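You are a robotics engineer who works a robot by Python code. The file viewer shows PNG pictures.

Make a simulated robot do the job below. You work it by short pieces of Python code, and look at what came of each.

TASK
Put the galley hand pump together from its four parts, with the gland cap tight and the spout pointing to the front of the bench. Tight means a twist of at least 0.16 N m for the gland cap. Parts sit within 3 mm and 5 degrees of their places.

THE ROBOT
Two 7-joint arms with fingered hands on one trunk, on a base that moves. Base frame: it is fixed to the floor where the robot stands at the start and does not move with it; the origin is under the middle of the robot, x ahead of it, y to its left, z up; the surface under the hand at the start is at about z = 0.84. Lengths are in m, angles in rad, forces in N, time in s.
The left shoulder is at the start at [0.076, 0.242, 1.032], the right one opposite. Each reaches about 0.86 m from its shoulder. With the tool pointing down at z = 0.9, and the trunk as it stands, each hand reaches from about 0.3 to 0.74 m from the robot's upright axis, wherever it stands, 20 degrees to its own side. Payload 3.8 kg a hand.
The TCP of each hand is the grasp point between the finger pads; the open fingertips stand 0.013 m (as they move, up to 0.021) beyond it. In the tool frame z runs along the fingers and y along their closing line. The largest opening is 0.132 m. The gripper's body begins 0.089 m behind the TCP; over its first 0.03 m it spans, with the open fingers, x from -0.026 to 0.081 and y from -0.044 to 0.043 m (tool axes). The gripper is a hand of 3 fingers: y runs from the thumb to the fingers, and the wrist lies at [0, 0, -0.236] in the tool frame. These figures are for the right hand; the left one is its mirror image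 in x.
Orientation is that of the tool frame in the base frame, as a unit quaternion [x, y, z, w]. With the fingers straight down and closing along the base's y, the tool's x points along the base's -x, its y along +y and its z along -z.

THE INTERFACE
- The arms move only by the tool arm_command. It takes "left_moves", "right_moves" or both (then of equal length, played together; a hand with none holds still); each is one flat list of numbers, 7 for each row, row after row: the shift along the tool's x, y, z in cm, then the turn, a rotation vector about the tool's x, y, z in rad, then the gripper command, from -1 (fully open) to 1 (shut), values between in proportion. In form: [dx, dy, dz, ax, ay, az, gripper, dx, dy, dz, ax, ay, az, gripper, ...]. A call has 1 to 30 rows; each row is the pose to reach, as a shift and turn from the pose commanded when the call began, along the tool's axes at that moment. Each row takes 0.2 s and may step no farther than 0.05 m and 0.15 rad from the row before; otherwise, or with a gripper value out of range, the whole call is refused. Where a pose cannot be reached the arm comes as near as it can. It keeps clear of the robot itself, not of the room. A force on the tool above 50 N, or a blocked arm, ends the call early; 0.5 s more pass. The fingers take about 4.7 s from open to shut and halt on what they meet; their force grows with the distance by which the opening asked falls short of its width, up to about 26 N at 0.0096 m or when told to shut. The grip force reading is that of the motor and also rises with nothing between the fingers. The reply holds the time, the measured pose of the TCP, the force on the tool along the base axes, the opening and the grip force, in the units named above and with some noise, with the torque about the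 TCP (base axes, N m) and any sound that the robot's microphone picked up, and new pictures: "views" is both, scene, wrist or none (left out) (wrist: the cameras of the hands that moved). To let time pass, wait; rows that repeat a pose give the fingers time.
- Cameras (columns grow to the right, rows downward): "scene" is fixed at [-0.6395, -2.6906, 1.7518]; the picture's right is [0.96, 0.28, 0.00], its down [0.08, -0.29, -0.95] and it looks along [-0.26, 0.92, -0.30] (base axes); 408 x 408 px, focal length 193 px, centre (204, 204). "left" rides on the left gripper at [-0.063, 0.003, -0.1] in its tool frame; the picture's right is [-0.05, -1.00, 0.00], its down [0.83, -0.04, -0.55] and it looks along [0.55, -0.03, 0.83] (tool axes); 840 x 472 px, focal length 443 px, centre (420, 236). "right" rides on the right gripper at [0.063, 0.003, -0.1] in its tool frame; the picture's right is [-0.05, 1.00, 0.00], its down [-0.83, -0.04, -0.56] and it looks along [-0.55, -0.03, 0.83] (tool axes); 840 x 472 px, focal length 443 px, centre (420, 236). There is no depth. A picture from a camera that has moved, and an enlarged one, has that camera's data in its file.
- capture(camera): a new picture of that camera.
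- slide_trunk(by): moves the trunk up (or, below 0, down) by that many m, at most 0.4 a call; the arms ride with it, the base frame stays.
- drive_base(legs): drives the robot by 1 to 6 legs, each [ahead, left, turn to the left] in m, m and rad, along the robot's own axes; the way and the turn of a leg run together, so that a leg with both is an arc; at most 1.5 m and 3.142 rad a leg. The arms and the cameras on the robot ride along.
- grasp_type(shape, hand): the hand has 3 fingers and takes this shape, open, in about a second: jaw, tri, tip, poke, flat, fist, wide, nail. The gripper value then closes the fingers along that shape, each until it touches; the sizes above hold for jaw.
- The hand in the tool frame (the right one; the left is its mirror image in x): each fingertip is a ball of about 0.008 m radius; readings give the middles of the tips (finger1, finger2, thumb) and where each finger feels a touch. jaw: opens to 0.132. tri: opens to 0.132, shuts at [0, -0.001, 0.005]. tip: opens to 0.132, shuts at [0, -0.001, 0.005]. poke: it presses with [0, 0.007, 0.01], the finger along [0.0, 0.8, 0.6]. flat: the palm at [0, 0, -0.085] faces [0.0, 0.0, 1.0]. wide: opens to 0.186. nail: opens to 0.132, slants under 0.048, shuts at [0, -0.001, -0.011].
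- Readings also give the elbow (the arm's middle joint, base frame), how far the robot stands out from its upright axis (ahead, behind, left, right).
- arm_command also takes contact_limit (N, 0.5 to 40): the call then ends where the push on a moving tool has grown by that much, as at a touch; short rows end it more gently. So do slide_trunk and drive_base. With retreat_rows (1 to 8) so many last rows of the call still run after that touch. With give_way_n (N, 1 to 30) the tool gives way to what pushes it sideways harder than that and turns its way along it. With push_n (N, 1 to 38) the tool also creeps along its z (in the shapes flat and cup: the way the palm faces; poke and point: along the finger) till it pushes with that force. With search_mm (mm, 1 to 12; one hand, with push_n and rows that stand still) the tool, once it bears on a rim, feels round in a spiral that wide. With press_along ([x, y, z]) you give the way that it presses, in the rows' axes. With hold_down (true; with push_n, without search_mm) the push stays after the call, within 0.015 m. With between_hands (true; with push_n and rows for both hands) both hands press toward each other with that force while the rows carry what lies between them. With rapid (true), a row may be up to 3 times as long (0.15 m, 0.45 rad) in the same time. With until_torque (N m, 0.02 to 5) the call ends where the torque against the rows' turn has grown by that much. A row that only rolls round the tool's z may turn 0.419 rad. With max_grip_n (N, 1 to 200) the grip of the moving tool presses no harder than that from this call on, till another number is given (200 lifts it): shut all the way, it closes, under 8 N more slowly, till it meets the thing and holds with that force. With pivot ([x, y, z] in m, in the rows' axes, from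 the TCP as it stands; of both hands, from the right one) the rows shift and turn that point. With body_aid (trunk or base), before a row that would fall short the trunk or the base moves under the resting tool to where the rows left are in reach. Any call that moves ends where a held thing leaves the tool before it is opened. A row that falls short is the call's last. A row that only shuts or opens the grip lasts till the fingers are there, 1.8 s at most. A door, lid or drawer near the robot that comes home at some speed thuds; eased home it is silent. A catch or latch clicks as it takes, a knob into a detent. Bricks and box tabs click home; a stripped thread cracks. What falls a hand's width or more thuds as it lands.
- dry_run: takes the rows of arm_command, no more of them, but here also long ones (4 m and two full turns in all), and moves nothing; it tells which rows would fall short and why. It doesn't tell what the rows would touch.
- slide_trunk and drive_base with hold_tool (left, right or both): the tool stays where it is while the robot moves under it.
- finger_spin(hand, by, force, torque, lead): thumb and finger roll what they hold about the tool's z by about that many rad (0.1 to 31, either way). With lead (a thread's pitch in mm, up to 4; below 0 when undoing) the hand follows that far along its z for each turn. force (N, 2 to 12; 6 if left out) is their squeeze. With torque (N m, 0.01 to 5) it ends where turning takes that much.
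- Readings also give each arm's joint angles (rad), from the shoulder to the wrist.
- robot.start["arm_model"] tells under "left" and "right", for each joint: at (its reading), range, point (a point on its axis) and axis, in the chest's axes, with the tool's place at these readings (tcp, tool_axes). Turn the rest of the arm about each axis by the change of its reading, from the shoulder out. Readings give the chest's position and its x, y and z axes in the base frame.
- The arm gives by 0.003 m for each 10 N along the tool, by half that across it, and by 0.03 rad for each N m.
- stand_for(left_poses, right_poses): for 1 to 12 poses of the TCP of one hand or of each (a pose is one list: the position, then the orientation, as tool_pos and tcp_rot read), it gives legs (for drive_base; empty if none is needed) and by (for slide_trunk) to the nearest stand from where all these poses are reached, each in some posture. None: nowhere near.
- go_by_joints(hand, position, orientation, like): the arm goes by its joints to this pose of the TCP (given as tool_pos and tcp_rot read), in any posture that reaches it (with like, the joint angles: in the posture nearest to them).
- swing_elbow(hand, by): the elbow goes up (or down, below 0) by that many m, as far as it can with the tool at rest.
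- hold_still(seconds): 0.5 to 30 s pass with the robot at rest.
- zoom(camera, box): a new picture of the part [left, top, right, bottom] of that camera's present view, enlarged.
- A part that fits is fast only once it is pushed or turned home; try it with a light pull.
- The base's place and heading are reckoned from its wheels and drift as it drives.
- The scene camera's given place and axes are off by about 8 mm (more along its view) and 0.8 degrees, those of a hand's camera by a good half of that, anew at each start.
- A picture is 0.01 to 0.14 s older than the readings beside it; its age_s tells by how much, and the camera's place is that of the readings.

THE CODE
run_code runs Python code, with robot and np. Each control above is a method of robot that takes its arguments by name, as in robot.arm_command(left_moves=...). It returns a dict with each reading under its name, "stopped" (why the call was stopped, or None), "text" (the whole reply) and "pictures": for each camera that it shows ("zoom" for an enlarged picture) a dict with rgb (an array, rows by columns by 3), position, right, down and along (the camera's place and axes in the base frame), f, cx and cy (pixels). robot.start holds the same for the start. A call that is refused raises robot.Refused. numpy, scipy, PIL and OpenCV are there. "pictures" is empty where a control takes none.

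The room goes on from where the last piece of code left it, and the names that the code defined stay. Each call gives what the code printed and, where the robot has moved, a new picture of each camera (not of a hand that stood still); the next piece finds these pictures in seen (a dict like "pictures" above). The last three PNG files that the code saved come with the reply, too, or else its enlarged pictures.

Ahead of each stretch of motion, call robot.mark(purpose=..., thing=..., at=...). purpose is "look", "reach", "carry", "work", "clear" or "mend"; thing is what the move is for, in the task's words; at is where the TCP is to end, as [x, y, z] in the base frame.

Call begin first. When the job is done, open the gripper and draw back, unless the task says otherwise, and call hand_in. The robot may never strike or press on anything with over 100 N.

Request:
begin()

```text
The code runs in /workdir/runs/start0.
t: 0.0
left_tool_pos: [0.3736, 0.3414, 1.1133]
left_tcp_rot: [0.0, 1.0, -0.001, 0.0]
left_ft_force: [-0.5, 0.0, -0.6]
left_moment: [0.01, -0.02, 0.01]
left_width: 0.1317
left_gripper_force: 0.0
left_shape: jaw
left_fingertips: [[-0.0122, 0.0732, 0.0053], [0.0124, 0.0741, 0.0052], [-0.0004, -0.0746, 0.0043]]
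left_joint angles: [0.578, 2.269, 0.478, 1.737, -0.794, 1.869, -0.967]
left_elbow: [0.1328, 0.4829, 1.2421]
right_tool_pos: [0.304, -0.0112, 1.1799]
right_tcp_rot: [0.0, 1.0, 0.0, 0.001]
right_ft_force: [-1.0, 0.6, 0.4]
right_moment: [-0.02, 0.0, 0.02]
right_width: 0.1318
right_gripper_force: 0.0
right_shape: jaw
right_fingertips: [[0.0116, 0.0744, 0.0049], [-0.0125, 0.0745, 0.0046], [-0.0005, -0.0752, 0.0042]]
right_joint angles: [2.7, 0.778, -0.974, 1.639, -0.801, 2.011, -2.936]
right_elbow: [0.3349, -0.2701, 1.2676]
trunk travel left (down, up): [-0.346, 0.136]
robot x, y, heading: [0.0003, 0.0004, 0.002]
stands out: [0.462, 0.28, 0.562, 0.339]
chest position: [0.047, 0.0001, 1.0442]
chest axes: [[0.8712, 0.0, -0.491], [0.0, 1.0, 0.0], [0.491, 0.0, 0.8712]]
at 0 s; pictures: scene, right, left
```

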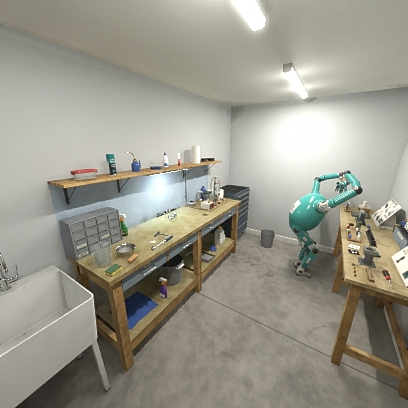

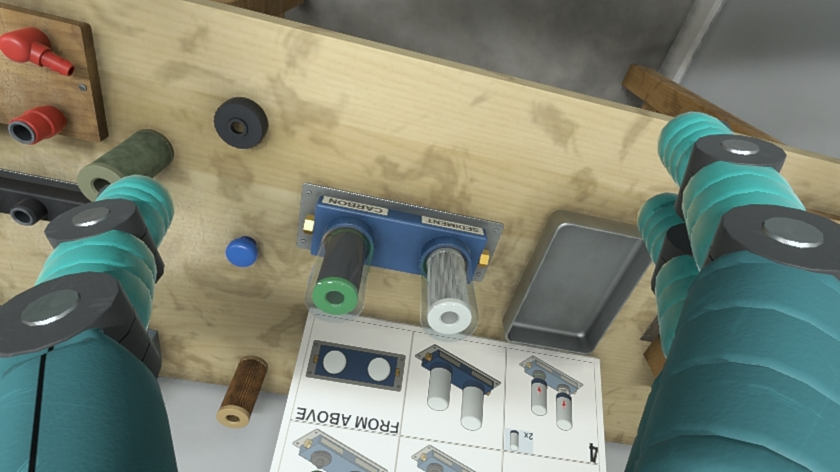

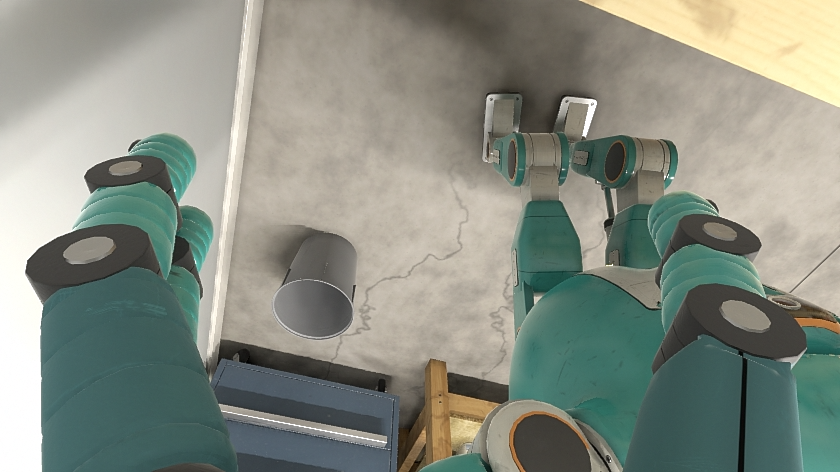

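```python
print(robot.start.keys())
for k,v in robot.start['pictures'].items():
    print(k,{a:b for a,b in v.items() if a!='rgb'})
print(robot.start['arm_model'])
r=robot.zoom(camera='scene',box=[320,170,408,310])
print(r['text'])
print({a:b for a,b in r['pictures']['zoom'].items() if a!='rgb'}, r['pictures']['zoom']['rgb'].shape)
```

```text
dict_keys(['stopped', 'text', 't', 'left_tool_pos', 'left_tcp_rot', 'left_ft_force', 'left_moment', 'left_width', 'left_gripper_force', 'left_shape', 'left_fingertips', 'left_joint angles', 'left_elbow', 'right_tool_pos', 'right_tcp_rot', 'right_ft_force', 'right_moment', 'right_width', 'right_gripper_force', 'right_shape', 'right_fingertips', 'right_joint angles', 'right_elbow', 'trunk travel left (down, up)', 'robot x, y, heading', 'stands out', 'chest position', 'chest axes', 'pictures', 'arm_model'])
scene {'position': array([-0.6395, -2.6906,  1.7518]), 'right': array([0.9614, 0.2751, 0.    ]), 'down': array([ 0.0827, -0.2888, -0.9538]), 'along': array([-0.2624,  0.917 , -0.3004]), 'f': 192.6, 'cx': 204.0, 'cy': 204.0, 'age_s': 0.054}
right {'position': array([ 0.2414, -0.0087,  1.2799]), 'right': array([0.0518, 0.9986, 0.0014]), 'down': array([ 0.8298, -0.0438,  0.5562]), 'along': array([ 0.5556, -0.0277, -0.831 ]), 'f': 442.8, 'cx': 420.0, 'cy': 236.0, 'age_s': 0.018}
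left {'position': array([0.4382, 0.3461, 1.2125]), 'right': array([ 5.250e-02, -9.986e-01,  4.000e-04]), 'down': array([-0.8305, -0.0434,  0.5553]), 'along': array([-0.5545, -0.0294, -0.8316]), 'f': 442.8, 'cx': 420.0, 'cy': 236.0, 'age_s': 0.015}
{'left': {'at': [0.57683, 2.26963, 0.47752, 1.73695, -0.79465, 1.86872, -0.96726], 'range': [[-1.15192, 2.96706], [-0.40143, 2.56563], [-2.56563, 2.56563], [0.03491, 2.51327], [-2.86234, 2.86234], [-2.00713, 2.00713], [-3.00197, 3.00197]], 'point': [[0.02, 0.1739, 0.0], [0.0311, 0.2419, 0.0032], [0.0106, 0.3178, 0.0596], [-0.022, 0.4824, 0.2134], [0.0259, 0.4515, 0.2952], [0.1355, 0.3418, 0.4252], [0.1625, 0.3418, 0.3773]], 'axis': [[0.0, -0.9553, -0.2955], [0.8382, -0.1612, 0.521], [0.2118, -0.7842, -0.5833], [0.8316, 0.4581, -0.314], [-0.5414, 0.5425, -0.6424], [0.4941, 0.8235, 0.279], [-0.4914, -0.0002, 0.8709]], 'slides': [False, False, False, False, False, False, False], 'tcp': [0.2516, 0.3418, 0.2194], 'tool_axes': [[-0.8709, -0.0002, -0.4914], [-0.0003, 1.0, 0.0001], [0.4914, 0.0002, -0.8709]]}, 'right': {'at': [2.69968, 0.77859, -0.97442, 1.63817, -0.80093, 2.00992, -2.93634], 'range': [[-1.15192, 2.96706], [-0.40143, 2.56563], [-2.56563, 2.56563], [0.03491, 2.51327], [-2.86234, 2.86234], [-2.00713, 2.00713], [-3.00197, 3.00197]], 'point': [[0.02, -0.1739, 0.0], [0.0287, -0.2314, 0.0371], [0.0655, -0.2511, 0.1244], [0.1409, -0.271, 0.3382], [0.1163, -0.1908, 0.3922], [0.0415, -0.0115, 0.4488], [0.0685, -0.0115, 0.4009]], 'axis': [[0.0, -0.9553, 0.2955], [0.9039, -0.1264, -0.4086], [0.3797, -0.2028, 0.9026], [-0.8585, -0.4408, 0.2621], [-0.3694, 0.8861, 0.28], [-0.8529, -0.2037, -0.4807], [0.491, 0.0001, -0.8712]], 'slides': [False, False, False, False, False, False, False], 'tcp': [0.1576, -0.0115, 0.2429], 'tool_axes':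 [[-0.8712, 0.0, -0.491], [0.0, 1.0, 0.0001], [0.491, 0.0001, -0.8712]]}}
2.91 times; it has an f, cx and cy of its own
{'position': array([-0.6395, -2.6906,  1.7518]), 'right': array([0.9614, 0.2751, 0.    ]), 'down': array([ 0.0827, -0.2888, -0.9538]), 'along': array([-0.2624,  0.917 , -0.3004]), 'f': 561.2, 'cx': -186.5, 'cy': 99.1, 'age_s': 0.054} (408, 408, 3)
at 0 s; pictures: 002_zoom.png
```

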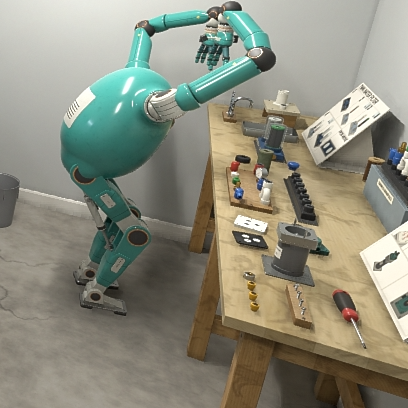

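```python
from PIL import Image
def sv(p,name,scale=1):
    im=Image.fromarray(p['rgb'])
    if scale!=1: im=im.resize((int(im.width*scale),int(im.height*scale)),Image.LANCZOS)
    im.save(name)
Z={}
for n,b in dict(a=[335,195,375,235],b=[335,215,385,265],c=[360,190,408,238]).items():
    r=robot.zoom(camera='scene',box=b); Z[n]=r['pictures']['zoom']; sv(Z[n],f'z{n}.png',2)
```

```text
at 0 s; pictures: za.png, zb.png, zc.png
```

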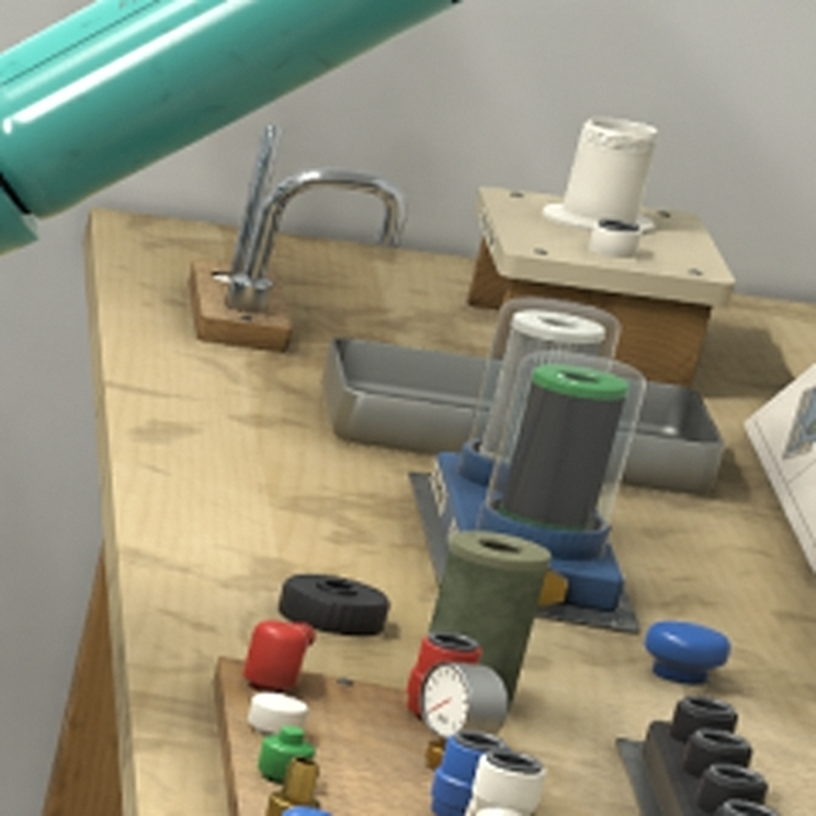

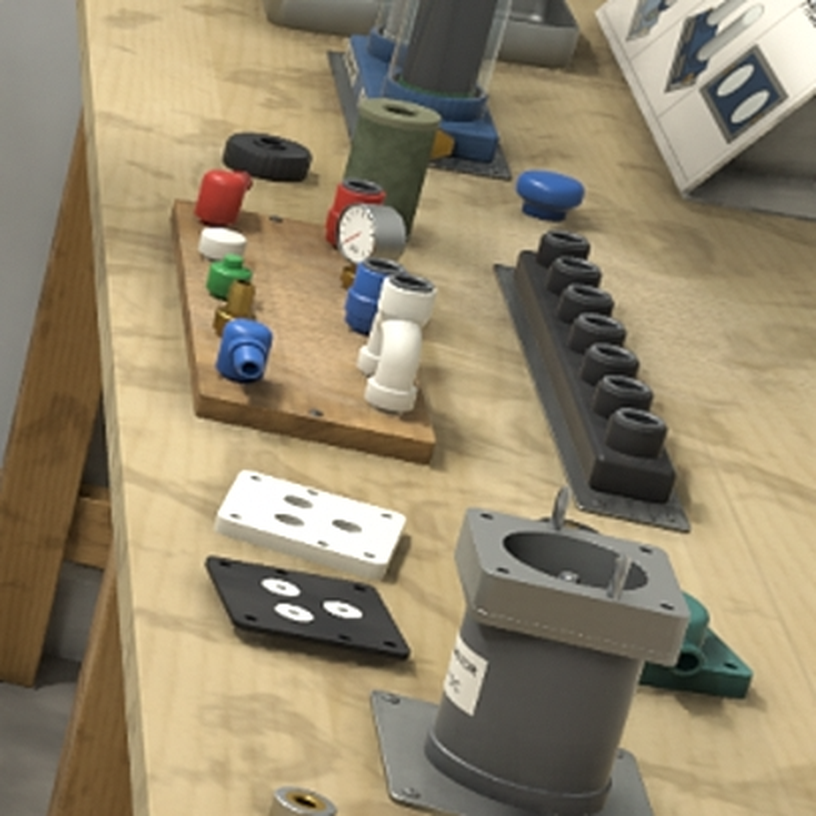

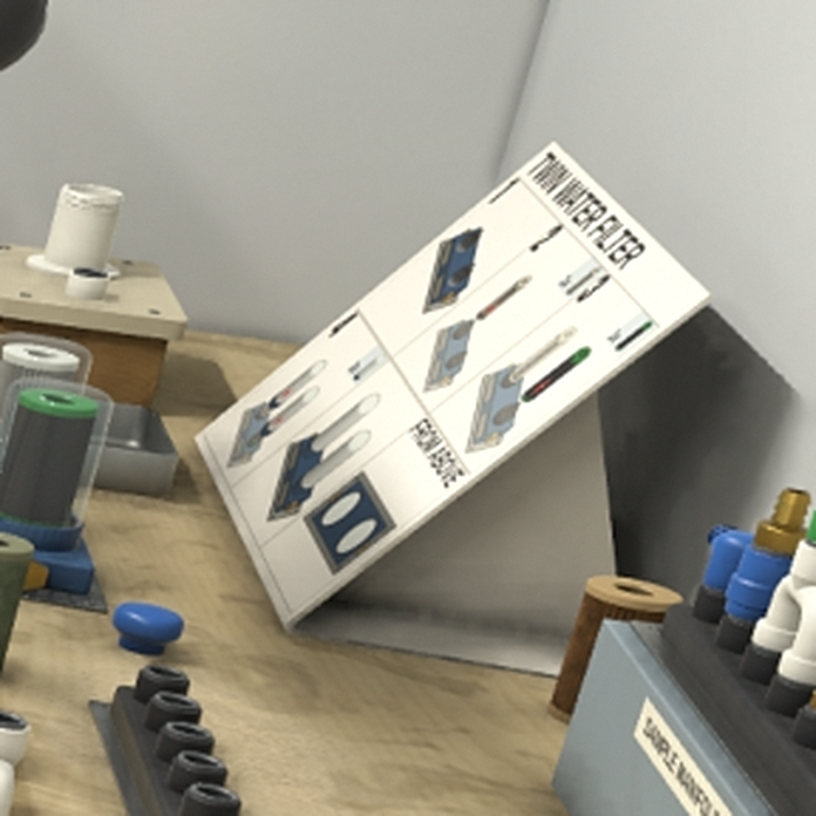

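```python
def ray(p,u,v):
    d=p['along']+p['right']*(u-p['cx'])/p['f']+p['down']*(v-p['cy'])/p['f']
    return np.array(p['position']),d/np.linalg.norm(d)
def onz(p,u,v,z):
    o,d=ray(p,u,v); return o+d*(z-o[2])/d[2]
def proj(p,X):
    q=np.array(X)-p['position']; z=q@p['along']
    return np.array([p['cx']+p['f']*(q@p['right'])/z,p['cy']+p['f']*(q@p['down'])/z]).T
def tri(obs):
    A=np.zeros((3,3));b=np.zeros(3)
    for p,u,v in obs:
        o,d=ray(p,u,v);M=np.eye(3)-np.outer(d,d);A+=M;b+=M@o
    X=np.linalg.solve(A,b)
    return X,[np.round(proj(p,X)-[u,v],1) for p,u,v in obs]
np.set_printoptions(precision=4,suppress=True)
S=robot.start['pictures']
print('cap',tri([(S['right'],239,127),(Z['a'],338/2,585/2)]))
print('knob',tri([(S['right'],241,252),(Z['a'],688/2,635/2)]))
print('green',tri([(S['right'],335,297),(Z['a'],580/2,378/2)]))
print('white',tri([(S['right'],450,317),(Z['a'],560/2,322/2)]))
for n,(u,v) in dict(edge1=(200,0),edge2=(660,113),edge3=(830,157)).items(): print(n,onz(S['right'],u,v,0.84))
for n,(u,v) in dict(corner=(92,212),blk1=(198,340),blk2=(288,350),stand=(470,303),stand2=(695,385),tray=(335,435),tray2=(715,490)).items(): print(n,onz(Z['a'],u/2,v/2,0.84))
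r=robot.zoom(camera='right',box=[170,70,330,290]); Z['r1']=r['pictures']['zoom']; sv(Z['r1'],'r1.png',1.5)
r=robot.zoom(camera='scene',box=[335,194,358,217]); Z['d']=r['pictures']['zoom']; sv(Z['d'],'zd.png',2)
r=robot.zoom(camera='scene',box=[353,194,376,217]); Z['e']=r['pictures']['zoom']; sv(Z['e'],'ze.png',2)
```

```text
cap (array([ 0.4204, -0.2124,  0.8445]), [array([-3.7, 28.6]), array([-31.7,   4.9])])
knob (array([ 0.5771, -0.2546,  0.8441]), [array([-3.4, 21.5]), array([-28.1,  10.3])])
green (array([ 0.5657, -0.1168,  0.9452]), [array([-3. , 23.2]), array([-22.5,  10.8])])
white (array([0.6053, 0.0036, 0.9416]), [array([-1.9, 22.9]), array([-21.8,  11.1])])
edge1 [ 0.2756 -0.2039  0.84  ]
edge2 [0.3992 0.2261 0.84  ]
edge3 [0.4571 0.4197 0.84  ]
corner [0.5912 0.5985 0.84  ]
blk1 [0.5553 0.2911 0.84  ]
blk2 [0.6063 0.2847 0.84  ]
stand [0.77   0.4327 0.84  ]
stand2 [0.8379 0.28   0.84  ]
tray [0.5687 0.1074 0.84  ]
tray2 [0.7547 0.0626 0.84  ]
at 0 s; pictures: r1.png, zd.png, ze.png
```

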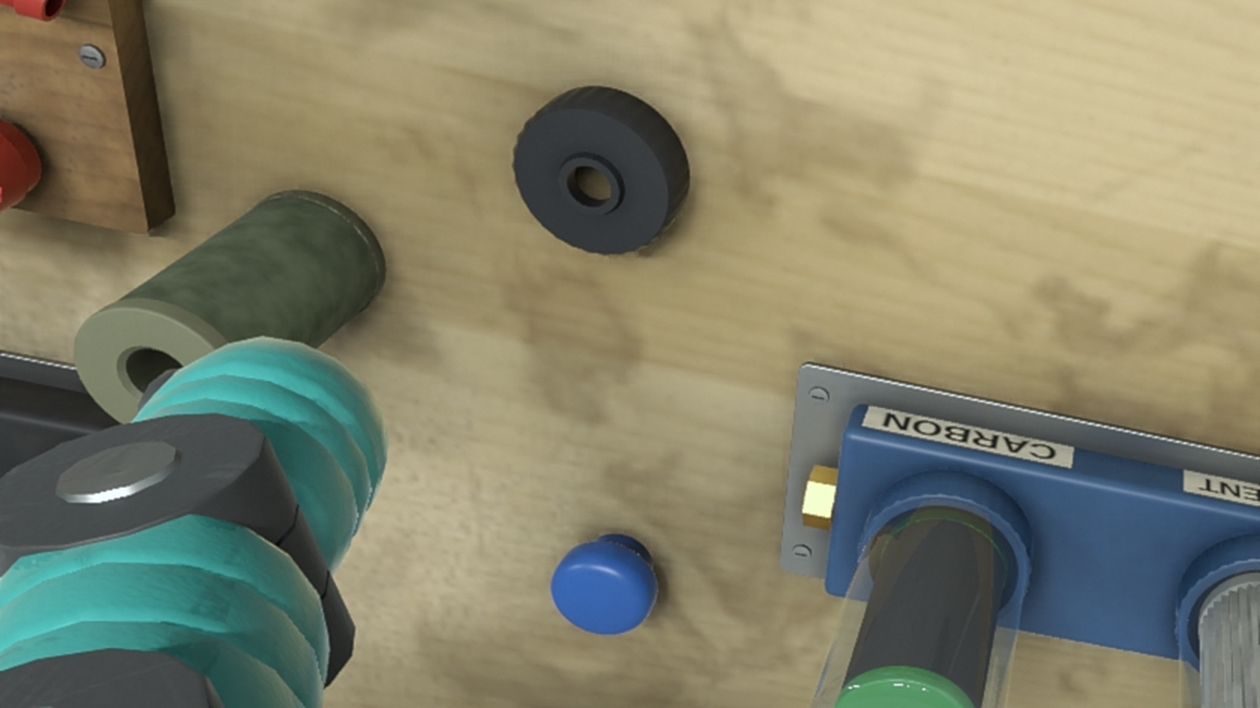

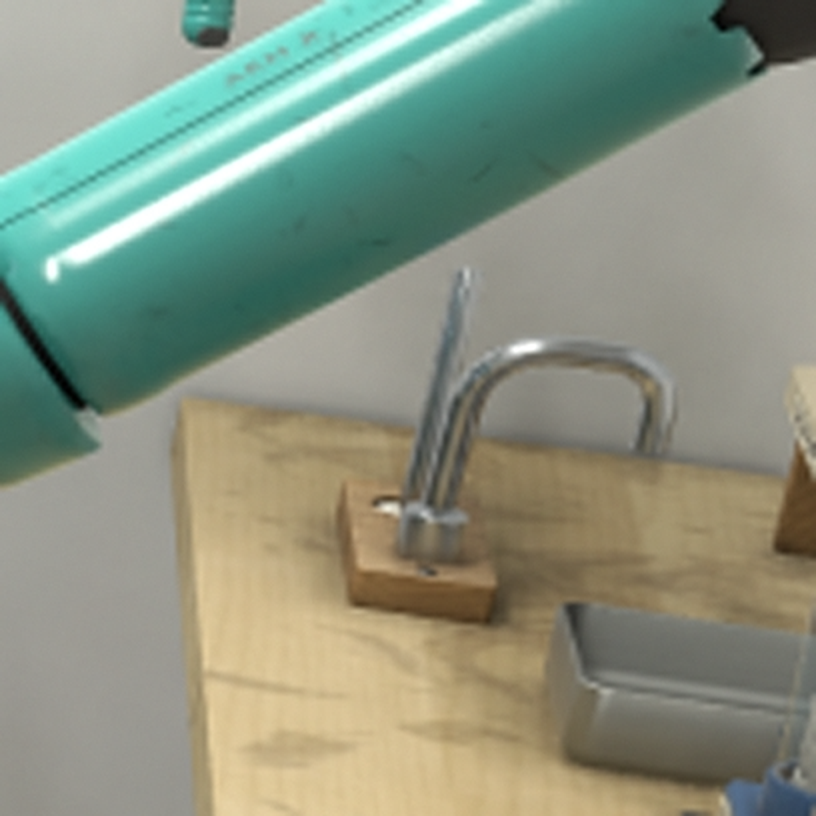

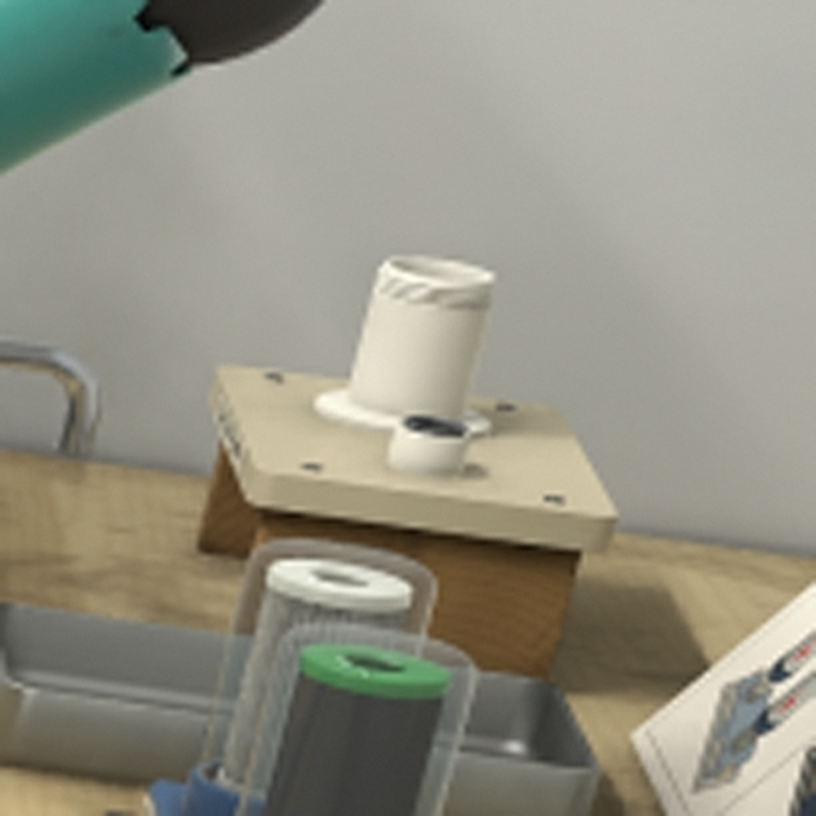

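```python
r=robot.zoom(camera='scene',box=[328,170,356,198]); Z['f']=r['pictures']['zoom']; sv(Z['f'],'zf.png',2)
r=robot.zoom(camera='right',box=[480,190,760,400]); Z['r2']=r['pictures']['zoom']; sv(Z['r2'],'r2.png',1.5)
r=robot.zoom(camera='scene',box=[280,160,408,288]); Z['g']=r['pictures']['zoom']; sv(Z['g'],'zg.png',2.5)
```

```text
at 0 s; pictures: zf.png, r2.png, zg.png
```

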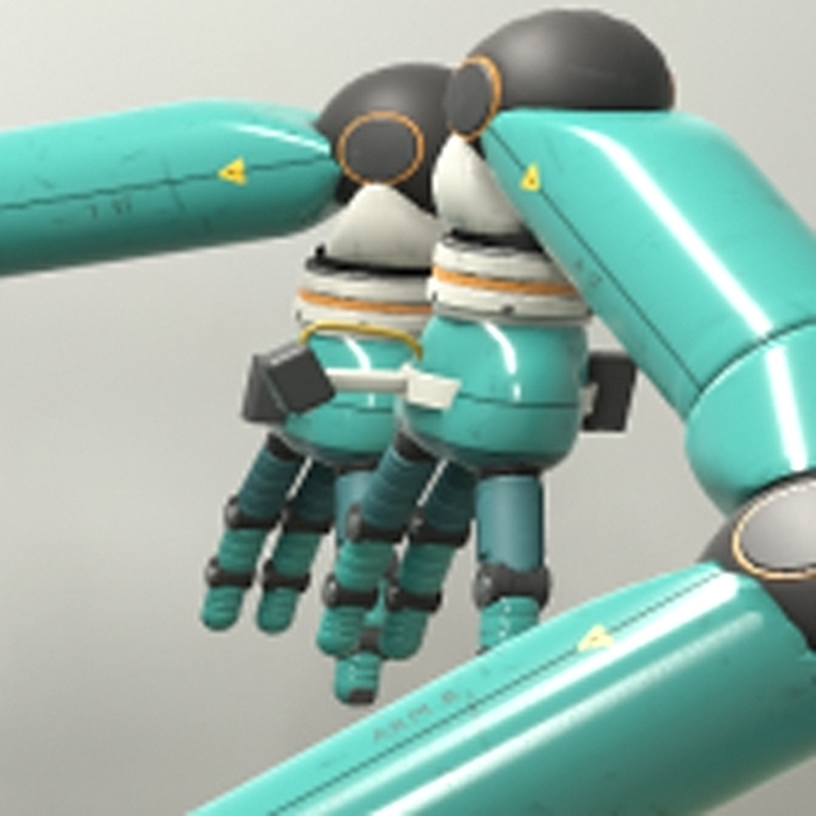

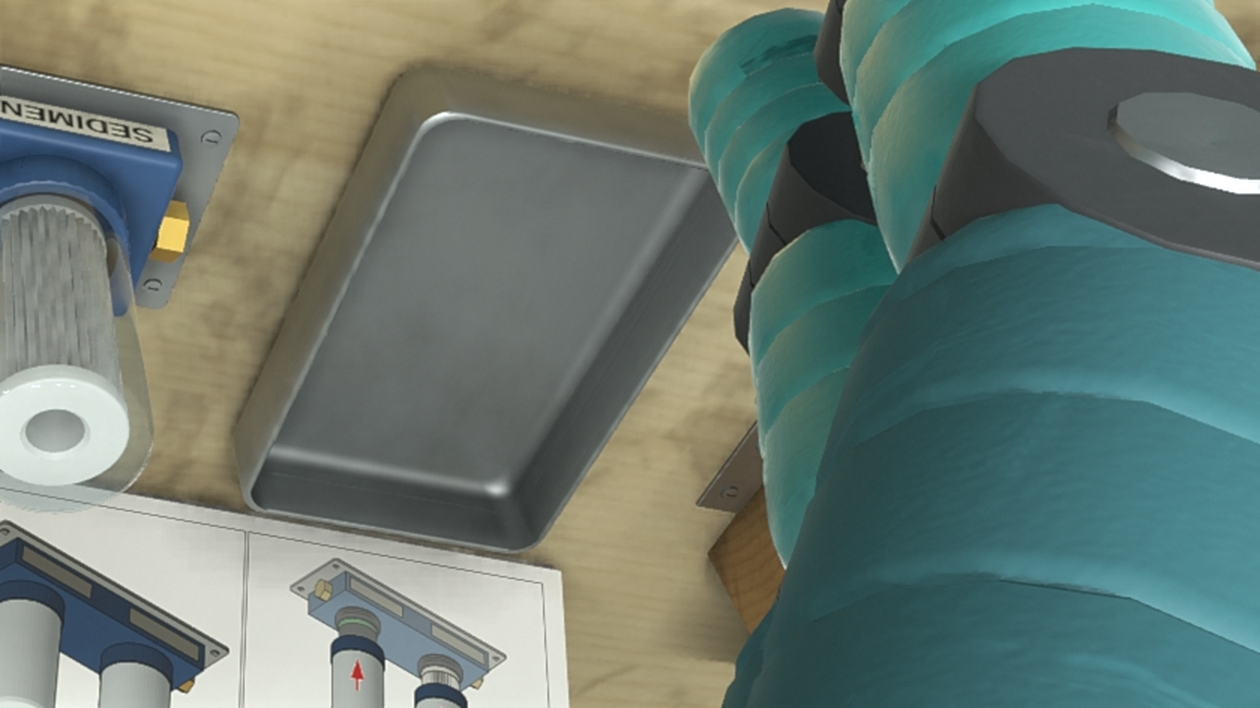

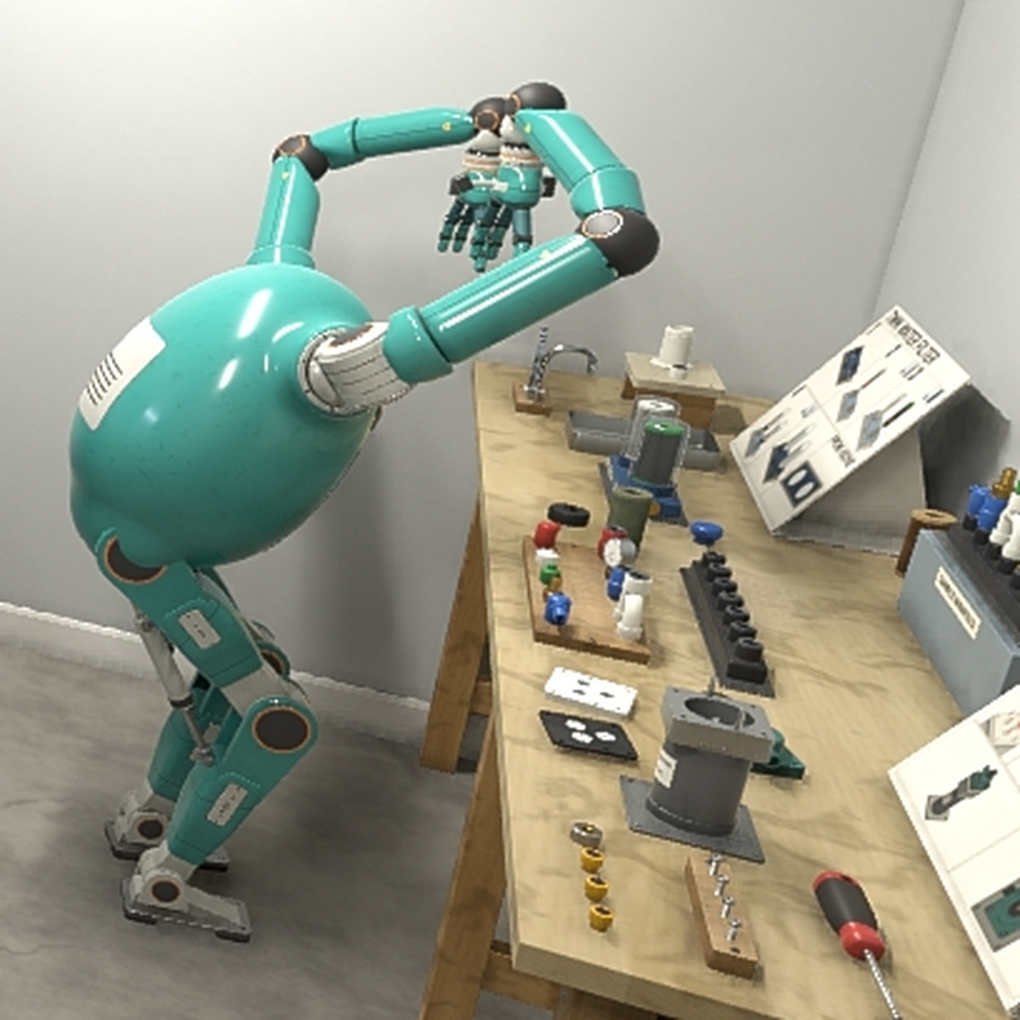

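```python
from scipy.spatial.transform import Rotation as Rot
from scipy.optimize import least_squares
st=robot.start
def pose(r,h): return np.array(r[h+'_tool_pos']),Rot.from_quat(r[h+'_tcp_rot']).as_matrix()
tips={}
for h in ['left','right']:
    p,R=pose(st,h); tips[h]=p+np.array(st[h+'_fingertips'])@R.T
    print(h,proj(Z['f'],tips[h])*2)
obs=[(tips['left'][1],220,612),(tips['left'][0],275,615),(tips['left'][2],357,685),(tips['right'][0],337,637),(tips['right'][1],400,640)]
def adj(p,w,t=np.zeros(3)):
    q=dict(p);M=Rot.from_rotvec(w).as_matrix()
    for k in ['right','down','along']: q[k]=M@p[k]
    q['position']=p['position']+t
    return q
pairs=[((239,127),(338,585)),((241,252),(688,635)),((335,297),(580,378)),((450,317),(560,322))]
def res(x):
    e=[]
    q=adj(Z['f'],x[:3],x[3:6])
    for X,u,v in obs: e+=list((proj(q,X)-[u/2,v/2])/2)
    q=adj(Z['a'],x[:3],x[3:6])
    for a,b in pairs:
        X,rr=tri([(S['right'],*a),(q,b[0]/2,b[1]/2)]); e+=list(rr[1]/4)
    e+=list(x[:3]/0.014)+list(x[3:6]/0.01)
    return np.array(e)
s=least_squares(res,np.zeros(6)); print(s.x,s.fun)
SC=s.x
def sc(p): return adj(p,SC[:3],SC[3:6])
qa=sc(Z['a'])
for a,b in pairs: print(tri([(S['right'],*a),(qa,b[0]/2,b[1]/2)]))
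for n,(u,v) in dict(corner=(92,212),edge=(135,800),blk1=(198,340),blk2=(288,350),stand=(470,303),tray=(335,435),tray2=(715,490)).items(): print(n,onz(qa,u/2,v/2,0.84))
print(onz(S['left'],582,0,.84),onz(S['left'],839,108,.84))
print('standfoot',onz(Z['r2'],697/1.5,505/1.5,.84),onz(Z['r2'],708/1.5,553/1.5,.84))
```

```text
left [[111.1789 590.3759]
 [ 54.205  586.5987]
 [188.0784 656.2822]]
right [[167.3357 606.5038]
 [230.3064 609.2506]
 [325.4842 688.704 ]]
[-0.0001  0.0008  0.0195 -0.0042  0.0025  0.0049] [-0.3318  0.2874  0.5396  0.558  -0.1809 -0.0156 -0.2506 -0.4246  0.1762
 -0.4067 -1.175   0.2    -1.575   0.575  -0.85    0.425  -0.875   0.45
 -0.0057  0.0541  1.3944 -0.4246  0.25    0.4898]
(array([ 0.3895, -0.1953,  0.8588]), [array([-0.5,  4.6]), array([-4.7,  0.8])])
(array([ 0.5394, -0.2346,  0.862 ]), [array([-0.7,  5.1]), array([-6.3,  2.3])])
(array([ 0.5208, -0.1037,  0.9658]), [array([-0.4,  3.8]), array([-3.4,  1.7])])
(array([0.5525, 0.0047, 0.9664]), [array([-0.3,  4. ]), array([-3.5,  1.8])])
corner [0.5266 0.6379 0.84  ]
edge [ 0.2036 -0.4973  0.84  ]
blk1 [0.4966 0.3287 0.84  ]
blk2 [0.5479 0.3232 0.84  ]
stand [0.7092 0.4744 0.84  ]
tray [0.5137 0.1445 0.84  ]
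tray2 [0.7011 0.1028 0.84  ]
[0.4076 0.2233 0.84  ] [ 0.3388 -0.0151  0.84  ]
standfoot [0.729 0.279 0.84 ] [0.7592 0.2904 0.84  ]
at 0 s; pictures: none, as the robot has not moved
```

```python
th=np.arctan2(0.4076-0.2756,0.2233+0.2039); 
e1=onz(S['right'],200,0,.84); e2=onz(S['right'],660,113,.84); th=np.arctan2(e2[0]-e1[0],e2[1]-e1[1]); print('th',np.degrees(th))
nb=np.array([np.cos(th),-np.sin(th),0]); sb=np.array([np.sin(th),np.cos(th),0])
def B(X): return np.array([X@nb,X@sb,X[2]])
def W(n,s,z): return n*nb+s*sb+np.array([0,0,z])
print('edge',B(e1),B(onz(S['left'],582,0,.84)))
print('wall',[B(onz(S['left'],u,v,0)) for u,v in [(263,0),(240,180),(217,360)]])
print('leg',B(onz(S['right'],632,68,0)),B(onz(S['right'],300,3,0)), 'wall',B(onz(S['right'],700,0,0)))
print('feet',[onz(S['left'],u,v,0.02) for u,v in [(487,94),(522,94),(562,97),(597,100)]])
qd=sc(Z['d']);qe=sc(Z['e'])
for z in [0.9,0.91,0.92]:
    print(z,[B(onz(qe,u/2,v/2,z)) for u,v in [(218,368),(255,475),(615,515),(555,405),(403,412),(427,465)]])
print('stand foot',B(onz(Z['r2'],697/1.5,505/1.5,.84)),B(onz(Z['r2'],708/1.5,553/1.5,.84)),B(onz(qe,198/2,550/2,.84)))
print('block',[B(onz(qd,u/2,v/2,z)) for u,v,z in [(350,603,.84),(490,622,.84),(355,568,.86),(497,587,.86),(345,482,.86),(430,552,.86),(410,505,.86),(182,402,.84)]])
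print('cap',B(onz(S['right'],239,127,.86)),'knob',B(onz(S['right'],241,252,.865)))
AM=st['arm_model']
def fk(h,q,full=False):
    m=AM[h]; R=np.eye(3); t=np.zeros(3); pts=[]
    for i in range(7):
        a=np.array(m['axis'][i]);a=a/np.linalg.norm(a);p=np.array(m['point'][i])
        pts.append(R@p+t)
        Ri=Rot.from_rotvec(a*(q[i]-m['at'][i])).as_matrix()
        t=t+R@(p-Ri@p); R=R@Ri
    P=R@np.array(m['tcp'])+t; Rt=R@np.array(m['tool_axes']).T
    return (P,Rt,np.array(pts)) if full else (P,Rt)
C=np.array(st['chest axes']).T; cp=np.array(st['chest position'])
for h in ['left','right']:
    P,Rt,pts=fk(h,st[h+'_joint angles'],True); print(h,cp+C@P,'\n',C@Rt,'\n',cp+pts@C.T)
```

```text
th 16.03780826474636
edge [ 0.3212 -0.1198  0.84  ] [0.33   0.3272 0.84  ]
wall [array([0.0874, 0.7743, 0.    ]), array([-0.4246,  0.7724,  0.    ]), array([-1.2783,  0.7692,  0.    ])]
leg [0.3895 0.7002 0.    ] [ 0.4358 -0.2099  0.    ] wall [0.1971 0.7889 0.    ]
feet [array([0.1072, 0.1493, 0.02  ]), array([0.1121, 0.0561, 0.02  ]), array([ 0.1098, -0.0523,  0.02  ]), array([ 0.1068, -0.1481,  0.02  ])]
0.9 [array([0.5522, 0.7465, 0.9   ]), array([0.5511, 0.5612, 0.9   ]), array([0.6747, 0.5773, 0.9   ]), array([0.6743, 0.7597, 0.9   ]), array([0.6157, 0.7094, 0.9   ]), array([0.6156, 0.6195, 0.9   ])]
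0.91 [array([0.5472, 0.7056, 0.91  ]), array([0.5461, 0.5224, 0.91  ]), array([0.6683, 0.5383, 0.91  ]), array([0.6679, 0.7186, 0.91  ]), array([0.6099, 0.6689, 0.91  ]), array([0.6098, 0.5801, 0.91  ])]
0.92 [array([0.5422, 0.6646, 0.92  ]), array([0.5411, 0.4836, 0.92  ]), array([0.6618, 0.4994, 0.92  ]), array([0.6615, 0.6775, 0.92  ]), array([0.6042, 0.6284, 0.92  ]), array([0.6041, 0.5406, 0.92  ])]
stand foot [0.6235 0.4696 0.84  ] [0.6494 0.4889 0.84  ] [0.5489 0.6465 0.84  ]
block [array([0.3864, 0.4567, 0.84  ]), array([0.4366, 0.46  , 0.84  ]), array([0.3842, 0.4427, 0.86  ]), array([0.4348, 0.446 , 0.86  ]), array([0.3848, 0.5835, 0.86  ]), array([0.4126, 0.4864, 0.86  ]), array([0.4081, 0.56  , 0.86  ]), array([0.329 , 0.7628, 0.84  ])]
cap [ 0.4229 -0.0793  0.86  ] knob [ 0.573  -0.0747  0.865 ]
left [0.3737 0.3417 1.1121] 
 [[-1.      0.0004  0.0013]
 [ 0.0004  1.     -0.001 ]
 [-0.0013 -0.0009 -1.    ]] 
 [[0.0644 0.174  1.0344]
 [0.0757 0.242  1.0317]
 [0.0855 0.3179 1.0909]
 [0.1325 0.4826 1.2408]
 [0.2143 0.4517 1.2887]
 [0.3735 0.342  1.3484]
 [0.3735 0.3419 1.2934]]
right [ 0.3033 -0.0115  1.1784] 
 [[-1.0001 -0.0009  0.001 ]
 [-0.001   1.     -0.0014]
 [-0.001  -0.0014 -1.0001]] 
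 [[ 0.0644 -0.1738  1.0344]
 [ 0.0902 -0.2313  1.0624]
 [ 0.1651 -0.2509  1.1204]
 [ 0.3358 -0.2707  1.2697]
 [ 0.3407 -0.1905  1.3288]
 [ 0.303  -0.0112  1.4148]
 [ 0.3031 -0.0113  1.3598]]
at 0 s; pictures: none, as the robot has not moved
```

```python
qg=sc(Z['g'])
def ony(p,u,v,y):
    o,d=ray(p,u,v); return o+d*(y-o[1])/d[1]
for u,v in [(378,410),(362,450),(335,490),(300,525),(250,555),(72,450),(270,263),(350,300),(318,720)]:
    print((u,v),ony(qg,u/2.5,v/2.5,0.0))
r=robot.dry_run(left_moves=[-10,0,5,0,0,0.5,-1]); print(r)
def Rz(a): return Rot.from_rotvec([0,0,a]).as_matrix()
def Rdown(a):  # tool z down, tool x at azimuth a in the bench frame (0 = toward the back of the bench)
    x=np.cos(a)*nb+np.sin(a)*sb; z=np.array([0,0,-1.]); return np.stack([x,np.cross(z,x),z],1)
def P7(p,R): return [float(a) for a in list(p)+list(Rot.from_matrix(R).as_quat())]
pts=[(0.41,0.56,0.955),(0.41,0.56,1.11),(0.605,0.63,1.12),(0.605,0.63,0.98),(0.423,-0.079,0.855),(0.573,-0.075,0.86),(0.573,-0.075,1.05),(0.42,0.49,0.94),(0.605,0.54,1.06)]
print(robot.stand_for(left_poses=[P7(W(*p),Rdown(0)) for p in pts]))
```

```text
(378, 410) [0.1846 0.     0.9229]
(362, 450) [0.1736 0.     0.8528]
(335, 490) [0.1466 0.     0.7794]
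(300, 525) [0.106  0.     0.7115]
(250, 555) [0.0407 0.     0.648 ]
(72, 450) [-0.2568  0.      0.8041]
(270, 263) [-0.0062  0.      1.1524]
(350, 300) [0.1155 0.     1.1009]
(318, 720) [ 0.1892 -0.      0.358 ]
{'stopped': None, 'text': 'every row is in reach\nleft fingertips at the last pose, as now bent (base frame): [[0.52, 0.401, 1.058], [0.499, 0.413, 1.058], [0.438, 0.276, 1.059]]', 'every row is in reach': '', 'left fingertips at the last pose, as now bent (base frame)': [[0.52, 0.401, 1.058], [0.499, 0.413, 1.058], [0.438, 0.276, 1.059]], 'pictures': {}}
{'stopped': None, 'text': 'legs: [[0.225, 0.0, 0.0], [0.0, 0.0, -0.262]]\nby: 0.1', 'legs': [[0.225, 0.0, 0.0], [0.0, 0.0, -0.262]], 'by': 0.1, 'pictures': {}}
at 0 s; pictures: scene
```

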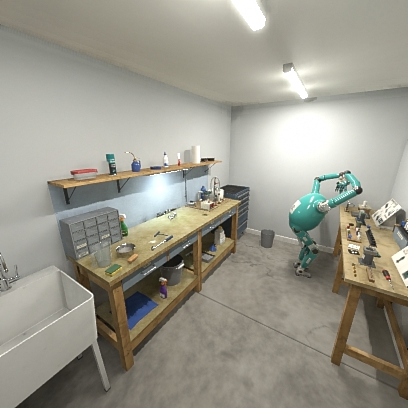

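```python
def rod(a,t):
    K=np.array([[0,-a[2],a[1]],[a[2],0,-a[0]],[-a[1],a[0],0]]); return np.eye(3)+np.sin(t)*K+(1-np.cos(t))*K@K
MD={h:dict(ax=np.array(AM[h]['axis'])/np.linalg.norm(AM[h]['axis'],axis=1)[:,None],pt=np.array(AM[h]['point']),at=np.array(AM[h]['at']),rg=np.array(AM[h]['range']),tcp=np.array(AM[h]['tcp']),R=Rot.from_matrix(np.array(AM[h]['tool_axes']).T).as_matrix()) for h in AM}
def fkj(h,q):
    m=MD[h];R=np.eye(3);t=np.zeros(3);ps=[];as_=[]
    for i in range(7):
        ps.append(R@m['pt'][i]+t);as_.append(R@m['ax'][i]);Ri=rod(m['ax'][i],q[i]-m['at'][i]);t=t+R@(m['pt'][i]-Ri@m['pt'][i]);R=R@Ri
    P=R@m['tcp']+t;ps=np.array(ps);as_=np.array(as_)
    return P,R@m['R'],ps,np.vstack([np.cross(as_,P-ps).T,as_.T])
def ik(h,q0,P,Rt,cp,C,it=60):
    q=np.array(q0,float);Pc=C.T@(P-cp);Rc=C.T@Rt;rg=MD[h]['rg']
    for k in range(it):
        p,R,ps,J=fkj(h,q);e=np.r_[Pc-p,Rot.from_matrix(Rc@R.T).as_rotvec()]
        if np.linalg.norm(e)<1e-4 and k>3:break
        mg=np.minimum(q-rg[:,0],rg[:,1]-q); g=np.where(mg<0.3,(0.3-mg)*np.sign(rg.mean(1)-q),0)*0.3
        Jp=J.T@np.linalg.inv(J@J.T+1e-4*np.eye(6));dq=Jp@e+(np.eye(7)-Jp@J)@g
        dq*=min(1,0.3/max(1e-9,np.abs(dq).max()));q=np.clip(q+dq,rg[:,0],rg[:,1])
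    p,R,ps,J=fkj(h,q)
    return q,np.linalg.norm(Pc-p),cp+ps@C.T
def chest(n,s,hd):
    M=Rz(-th+hd); return W(n,s,0)+M@cp, M@C
for (n,s_,hd) in [(0.07,0.15,-25),(0.07,0.18,-25),(0.08,0.14,-15)]:
    c1,C1=chest(n,s_,np.radians(hd)); print('stand',n,s_,hd)
    q=np.array(st['left_joint angles'])
    for p in [(0.41,0.56,1.11),(0.41,0.56,0.955),(0.605,0.63,1.12),(0.605,0.63,0.98),(0.5,0.3,1.1),(0.423,-0.079,1.05),(0.423,-0.079,0.855),(0.573,-0.075,0.86),(0.573,-0.075,1.05),(0.5,0.3,1.1),(0.42,0.49,0.94),(0.605,0.54,1.06)]:
        q,e,ps=ik('left',q,W(*p),Rdown(0),c1,C1); print(p,q.round(2),round(e,4),'elbow',B(ps[3]).round(2))
```

```text
stand 0.07 0.15 -25
(0.41, 0.56, 1.11) [ 1.32  2.16 -0.14  0.28 -1.    2.01 -3.  ] 0.2779 elbow [0.37 0.58 1.2 ]
(0.41, 0.56, 0.955) [ 2.85  2.57 -1.48  2.09 -1.08  2.01 -3.  ] 0.1602 elbow [0.29 0.64 1.02]
(0.605, 0.63, 1.12) [ 2.97  1.82 -1.45  0.43 -2.04  2.01 -3.  ] 0.1127 elbow [0.44 0.56 1.19]
(0.605, 0.63, 0.98) [ 2.51  2.32 -1.62  1.5  -1.53  2.   -3.  ] 0.0007 elbow [0.33 0.63 1.09]
(0.5, 0.3, 1.1) [ 2.27  1.76 -0.86  2.03 -0.83  2.01 -3.  ] 0.0283 elbow [0.47 0.54 1.16]
(0.423, -0.079, 1.05) [ 2.48  0.61 -1.17  1.51 -1.14  1.82 -2.73] 0.0 elbow [0.51 0.19 1.2 ]
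(0.423, -0.079, 0.855) [ 2.19  0.59 -1.36  1.78 -1.42  1.52 -2.62] 0.0 elbow [0.55 0.19 1.1 ]
(0.573, -0.075, 0.86) [ 2.04  0.66 -1.21  1.41 -1.55  1.68 -3.  ] 0.0001 elbow [0.56 0.22 1.06]
(0.573, -0.075, 1.05) [ 2.39  0.63 -1.16  1.11 -1.35  1.93 -3.  ] 0.0001 elbow [0.53 0.2  1.17]
(0.5, 0.3, 1.1) [ 2.13  1.73 -0.68  2.02 -0.83  2.01 -3.  ] 0.0367 elbow [0.47 0.54 1.16]
(0.42, 0.49, 0.94) [ 2.87  2.57 -1.59  2.39 -1.1   2.01 -3.  ] 0.0971 elbow [0.3  0.64 1.01]
(0.605, 0.54, 1.06) [ 2.68  2.08 -1.56  1.37 -1.34  2.01 -3.  ] 0.0678 elbow [0.4  0.6  1.12]
stand 0.07 0.18 -25
(0.41, 0.56, 1.11) [ 0.88  2.18  0.32  0.24 -0.72  2.01 -3.  ] 0.3113 elbow [0.38 0.59 1.22]
(0.41, 0.56, 0.955) [ 2.77  2.31  2.43  0.33 -2.77  2.01 -2.94] 0.4478 elbow [0.33 0.66 1.03]
(0.605, 0.63, 1.12) [ 2.67  2.14  2.57  0.45 -2.7   2.01 -2.91] 0.3946 elbow [0.36 0.65 1.07]
(0.605, 0.63, 0.98) [ 2.97  2.36  2.28  0.04 -2.86  1.94 -3.  ] 0.4491 elbow [0.33 0.66 1.  ]
(0.5, 0.3, 1.1) [ 2.97  0.49 -0.94  0.03 -2.77  0.58 -3.  ] 0.6485 elbow [0.39 0.22 1.32]
(0.423, -0.079, 1.05) [ 2.97 -0.25 -0.17  0.03 -1.82  1.82 -3.  ] 0.291 elbow [0.25 0.08 1.24]
(0.423, -0.079, 0.855) [ 2.97 -0.22 -0.04  0.03 -1.68  1.87 -3.  ] 0.4494 elbow [0.26 0.09 1.25]
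(0.573, -0.075, 0.86) [ 2.97 -0.25 -0.06  0.03 -1.67  1.83 -3.  ] 0.5492 elbow [0.25 0.08 1.24]
(0.573, -0.075, 1.05) [ 2.97 -0.26 -0.21  0.03 -1.8   1.84 -3.  ] 0.412 elbow [0.25 0.08 1.24]
(0.5, 0.3, 1.1) [ 2.97 -0.03 -0.1   0.03 -1.68  2.01 -3.  ] 0.556 elbow [0.3  0.12 1.28]
(0.42, 0.49, 0.94) [ 2.97 -0.22  0.06  0.03 -1.51  1.79 -3.  ] 0.8296 elbow [0.26 0.09 1.25]
(0.605, 0.54, 1.06) [ 2.97  0.02 -0.33  0.03 -1.9   1.89 -3.  ] 0.7942 elbow [0.31 0.12 1.28]
stand 0.08 0.14 -15
(0.41, 0.56, 1.11) [ 0.91  1.92  0.71  1.05 -0.85  2.01 -3.  ] 0.2365 elbow [0.35 0.62 1.15]
(0.41, 0.56, 0.955) [ 0.07  1.34  1.32  1.98 -1.07  2.01 -3.  ] 0.1257 elbow [0.28 0.67 0.99]
(0.605, 0.63, 1.12) [-0.19  2.22  1.04  0.45 -1.31  2.01 -3.  ] 0.059 elbow [0.4  0.56 1.2 ]
(0.605, 0.63, 0.98) [-0.03  1.72  0.96  1.38 -1.51  2.   -3.  ] 0.0007 elbow [0.33 0.65 1.09]
(0.5, 0.3, 1.1) [-0.88  2.32  2.28  1.82 -0.99  2.01 -3.  ] 0.0341 elbow [0.44 0.53 1.16]
(0.423, -0.079, 1.05) [-0.39  2.57  1.64  1.57 -0.88  1.55 -2.92] 0.2366 elbow [0.44 0.46 1.23]
(0.423, -0.079, 0.855) [-0.72  2.57  1.57  1.88 -1.27  1.29 -2.66] 0.2593 elbow [0.48 0.46 1.17]
(0.573, -0.075, 0.86) [-0.86  2.57  1.62  1.5  -1.32  1.43 -3.  ] 0.2906 elbow [0.49 0.46 1.15]
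(0.573, -0.075, 1.05) [-0.62  2.57  1.76  1.22 -1.11  1.75 -3.  ] 0.2883 elbow [0.46 0.46 1.2 ]
(0.5, 0.3, 1.1) [-0.88  2.32  2.28  1.82 -0.99  2.01 -3.  ] 0.0341 elbow [0.44 0.53 1.16]
(0.42, 0.49, 0.94) [ 0.22  1.34  1.12  2.27 -1.05  2.01 -3.  ] 0.0832 elbow [0.31 0.66 0.98]
(0.605, 0.54, 1.06) [ 0.3   1.95  0.69  1.38 -1.25  2.01 -3.  ] 0.0148 elbow [0.36 0.62 1.15]
at 0 s; pictures: none, as the robot has not moved
```

```python
def ik6(h,q0,P,zd,cp,C,q1,it=25):
    # fixed q1, solve q2..q6 for position and tool z
    q=np.array(q0,float);q[0]=q1;Pc=C.T@(P-cp);zc=C.T@zd
    for k in range(it):
        p,R,ps,J=fkj(h,q);w=np.cross(R[:,2],zc);e=np.r_[Pc-p,R[:,:2].T@w]
        if np.linalg.norm(e)<1e-4 and R[:,2]@zc>0:return q,cp+ps@C.T,C@R
        Jr=np.vstack([J[:3,1:6],R[:,:2].T@J[3:,1:6]])
        dq=np.linalg.solve(Jr.T@Jr+1e-5*np.eye(5),Jr.T@e);dq*=min(1,0.5/np.abs(dq).max());q[1:6]+=dq
    return None
def swivel(h,P,c1,C1,zd=np.array([0,0,-1.])):
    out=[];q=np.array([1.6,1.5,-0.4,1.6,-0.9,1.8,0]);rg=MD[h]['rg']
    for seq in (np.arange(1.6,2.97,0.2),np.arange(1.4,-1.15,-0.2)):
        qq=q.copy()
        for q1 in seq:
            r=ik6(h,qq,P,zd,c1,C1,q1)
            if r is None: continue
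            qq=r[0];mg=np.minimum(qq-rg[:,0],rg[:,1]-qq)[:6].min()
            out.append((mg,)+r)
    return out
import time;t0=time.time()
PT=[(0.41,0.56,1.02),(0.41,0.56,0.955),(0.605,0.63,1.12),(0.605,0.63,0.98),(0.423,-0.079,0.855),(0.573,-0.075,0.86),(0.573,-0.075,1.03),(0.42,0.49,0.94),(0.605,0.54,1.06)]
for (n,s_,hd) in [(0.07,0.15,-25),(0.07,0.10,-15),(0.07,0.06,-10)]:
    c1,C1=chest(n,s_,np.radians(hd)); print('stand',n,s_,hd)
    for p in PT:
        o=swivel('left',W(*p),c1,C1)
        if not o: print(p,'none');continue
        b=max(o,key=lambda a:a[0]);x=b[3][:,0]
        print(p,round(b[0],2),b[1].round(2),'elbow',B(b[2][3]).round(2),'az at q7=0',round(np.degrees(np.arctan2(x@sb,x@nb))))
print(time.time()-t0)
```

```text
stand 0.07 0.15 -25
(0.41, 0.56, 1.02) -0.23 [ 2.4   2.74 -1.17  2.15 -1.12  2.24  0.  ] elbow [0.2  0.64 1.06] az at q7=0 -117
(0.41, 0.56, 0.955) -0.28 [ 2.6   2.85 -1.4   2.27 -1.3   2.23  0.  ] elbow [0.19 0.63 1.  ] az at q7=0 -116
(0.605, 0.63, 1.12) 0.13 [ 1.    2.44 -0.71  1.05 -0.87  1.87  0.  ] elbow [0.33 0.56 1.25] az at q7=0 -79
(0.605, 0.63, 0.98) 0.22 [ 2.    2.34 -1.39  1.5  -1.3   1.79  0.  ] elbow [0.31 0.63 1.14] az at q7=0 -95
(0.423, -0.079, 0.855) 0.57 [ 2.4   0.61 -1.62  1.78 -1.26  1.3   0.  ] elbow [0.53 0.19 1.16] az at q7=0 153
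(0.573, -0.075, 0.86) 0.57 [ 2.4   0.69 -1.79  1.41 -1.14  1.3   0.  ] elbow [0.54 0.21 1.16] az at q7=0 -179
(0.573, -0.075, 1.03) 0.35 [ 2.6   0.68 -1.65  1.16 -1.01  1.66  0.  ] elbow [0.51 0.21 1.23] az at q7=0 -172
(0.42, 0.49, 0.94) -0.19 [ 2.6   2.75 -1.48  2.46 -1.19  2.1   0.  ] elbow [0.22 0.64 1.02] az at q7=0 -133
(0.605, 0.54, 1.06) 0.2 [ 1.4   2.36 -0.78  1.54 -1.01  1.8   0.  ] elbow [0.32 0.59 1.21] az at q7=0 -105
stand 0.07 0.1 -15
(0.41, 0.56, 1.02) -0.02 [ 2.2   2.57 -1.21  2.02 -1.15  2.03  0.  ] elbow [0.15 0.61 1.11] az at q7=0 -107
(0.41, 0.56, 0.955) -0.08 [ 2.4   2.64 -1.48  2.15 -1.3   1.98  0.  ] elbow [0.14 0.62 1.07] az at q7=0 -108
(0.605, 0.63, 1.12) 0.08 [ 0.2   2.48 -0.44  0.65 -0.44  1.83  0.  ] elbow [0.36 0.49 1.25] az at q7=0 -62
(0.605, 0.63, 0.98) 0.39 [ 1.    2.18 -0.69  1.25 -1.02  1.6   0.  ] elbow [0.31 0.57 1.19] az at q7=0 -84
(0.423, -0.079, 0.855) 0.57 [ 2.4   0.54 -1.58  1.8  -1.27  1.31  0.  ] elbow [0.51 0.2  1.16] az at q7=0 157
(0.573, -0.075, 0.86) 0.57 [ 2.4   0.58 -1.74  1.38 -1.15  1.32  0.  ] elbow [0.51 0.21 1.16] az at q7=0 -174
(0.573, -0.075, 1.03) 0.34 [ 2.6   0.58 -1.59  1.13 -1.02  1.67  0.  ] elbow [0.48 0.21 1.22] az at q7=0 -167
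(0.42, 0.49, 0.94) 0.01 [ 2.6   2.56 -1.61  2.33 -1.27  2.    0.  ] elbow [0.19 0.62 1.05] az at q7=0 -125
(0.605, 0.54, 1.06) 0.21 [ 0.8   2.21 -0.21  1.32 -1.01  1.8   0.  ] elbow [0.32 0.56 1.21] az at q7=0 -98
stand 0.07 0.06 -10
(0.41, 0.56, 1.02) 0.07 [ 2.    2.49 -1.17  1.9  -1.14  1.9   0.  ] elbow [0.13 0.57 1.15] az at q7=0 -98
(0.41, 0.56, 0.955) 0.04 [ 2.4   2.52 -1.54  2.03 -1.34  1.93  0.  ] elbow [0.13 0.59 1.08] az at q7=0 -102
(0.605, 0.63, 1.12) -0.07 [ 2.8   1.56 -1.93  0.49 -1.56  2.08  0.  ] elbow [0.38 0.5  1.21] az at q7=0 -65
(0.605, 0.63, 0.98) 0.21 [ 2.6   1.89 -1.95  1.08 -1.4   1.8   0.  ] elbow [0.32 0.56 1.14] az at q7=0 -82
(0.423, -0.079, 0.855) 0.57 [ 2.4   0.56 -1.56  1.87 -1.28  1.31  0.  ] elbow [0.5  0.2  1.16] az at q7=0 159
(0.573, -0.075, 0.86) 0.57 [ 2.4   0.58 -1.72  1.41 -1.16  1.32  0.  ] elbow [0.5  0.21 1.16] az at q7=0 -171
(0.573, -0.075, 1.03) 0.34 [ 2.6   0.58 -1.57  1.17 -1.02  1.67  0.  ] elbow [0.47 0.2  1.22] az at q7=0 -165
(0.42, 0.49, 0.94) 0.11 [ 2.4   2.46 -1.56  2.22 -1.28  1.85  0.  ] elbow [0.15 0.59 1.09] az at q7=0 -117
(0.605, 0.54, 1.06) 0.01 [ 2.8   1.81 -1.9   1.24 -1.39  2.    0.  ] elbow [0.33 0.55 1.17] az at q7=0 -98
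0.8546159267425537
at 0 s; pictures: none, as the robot has not moved
```

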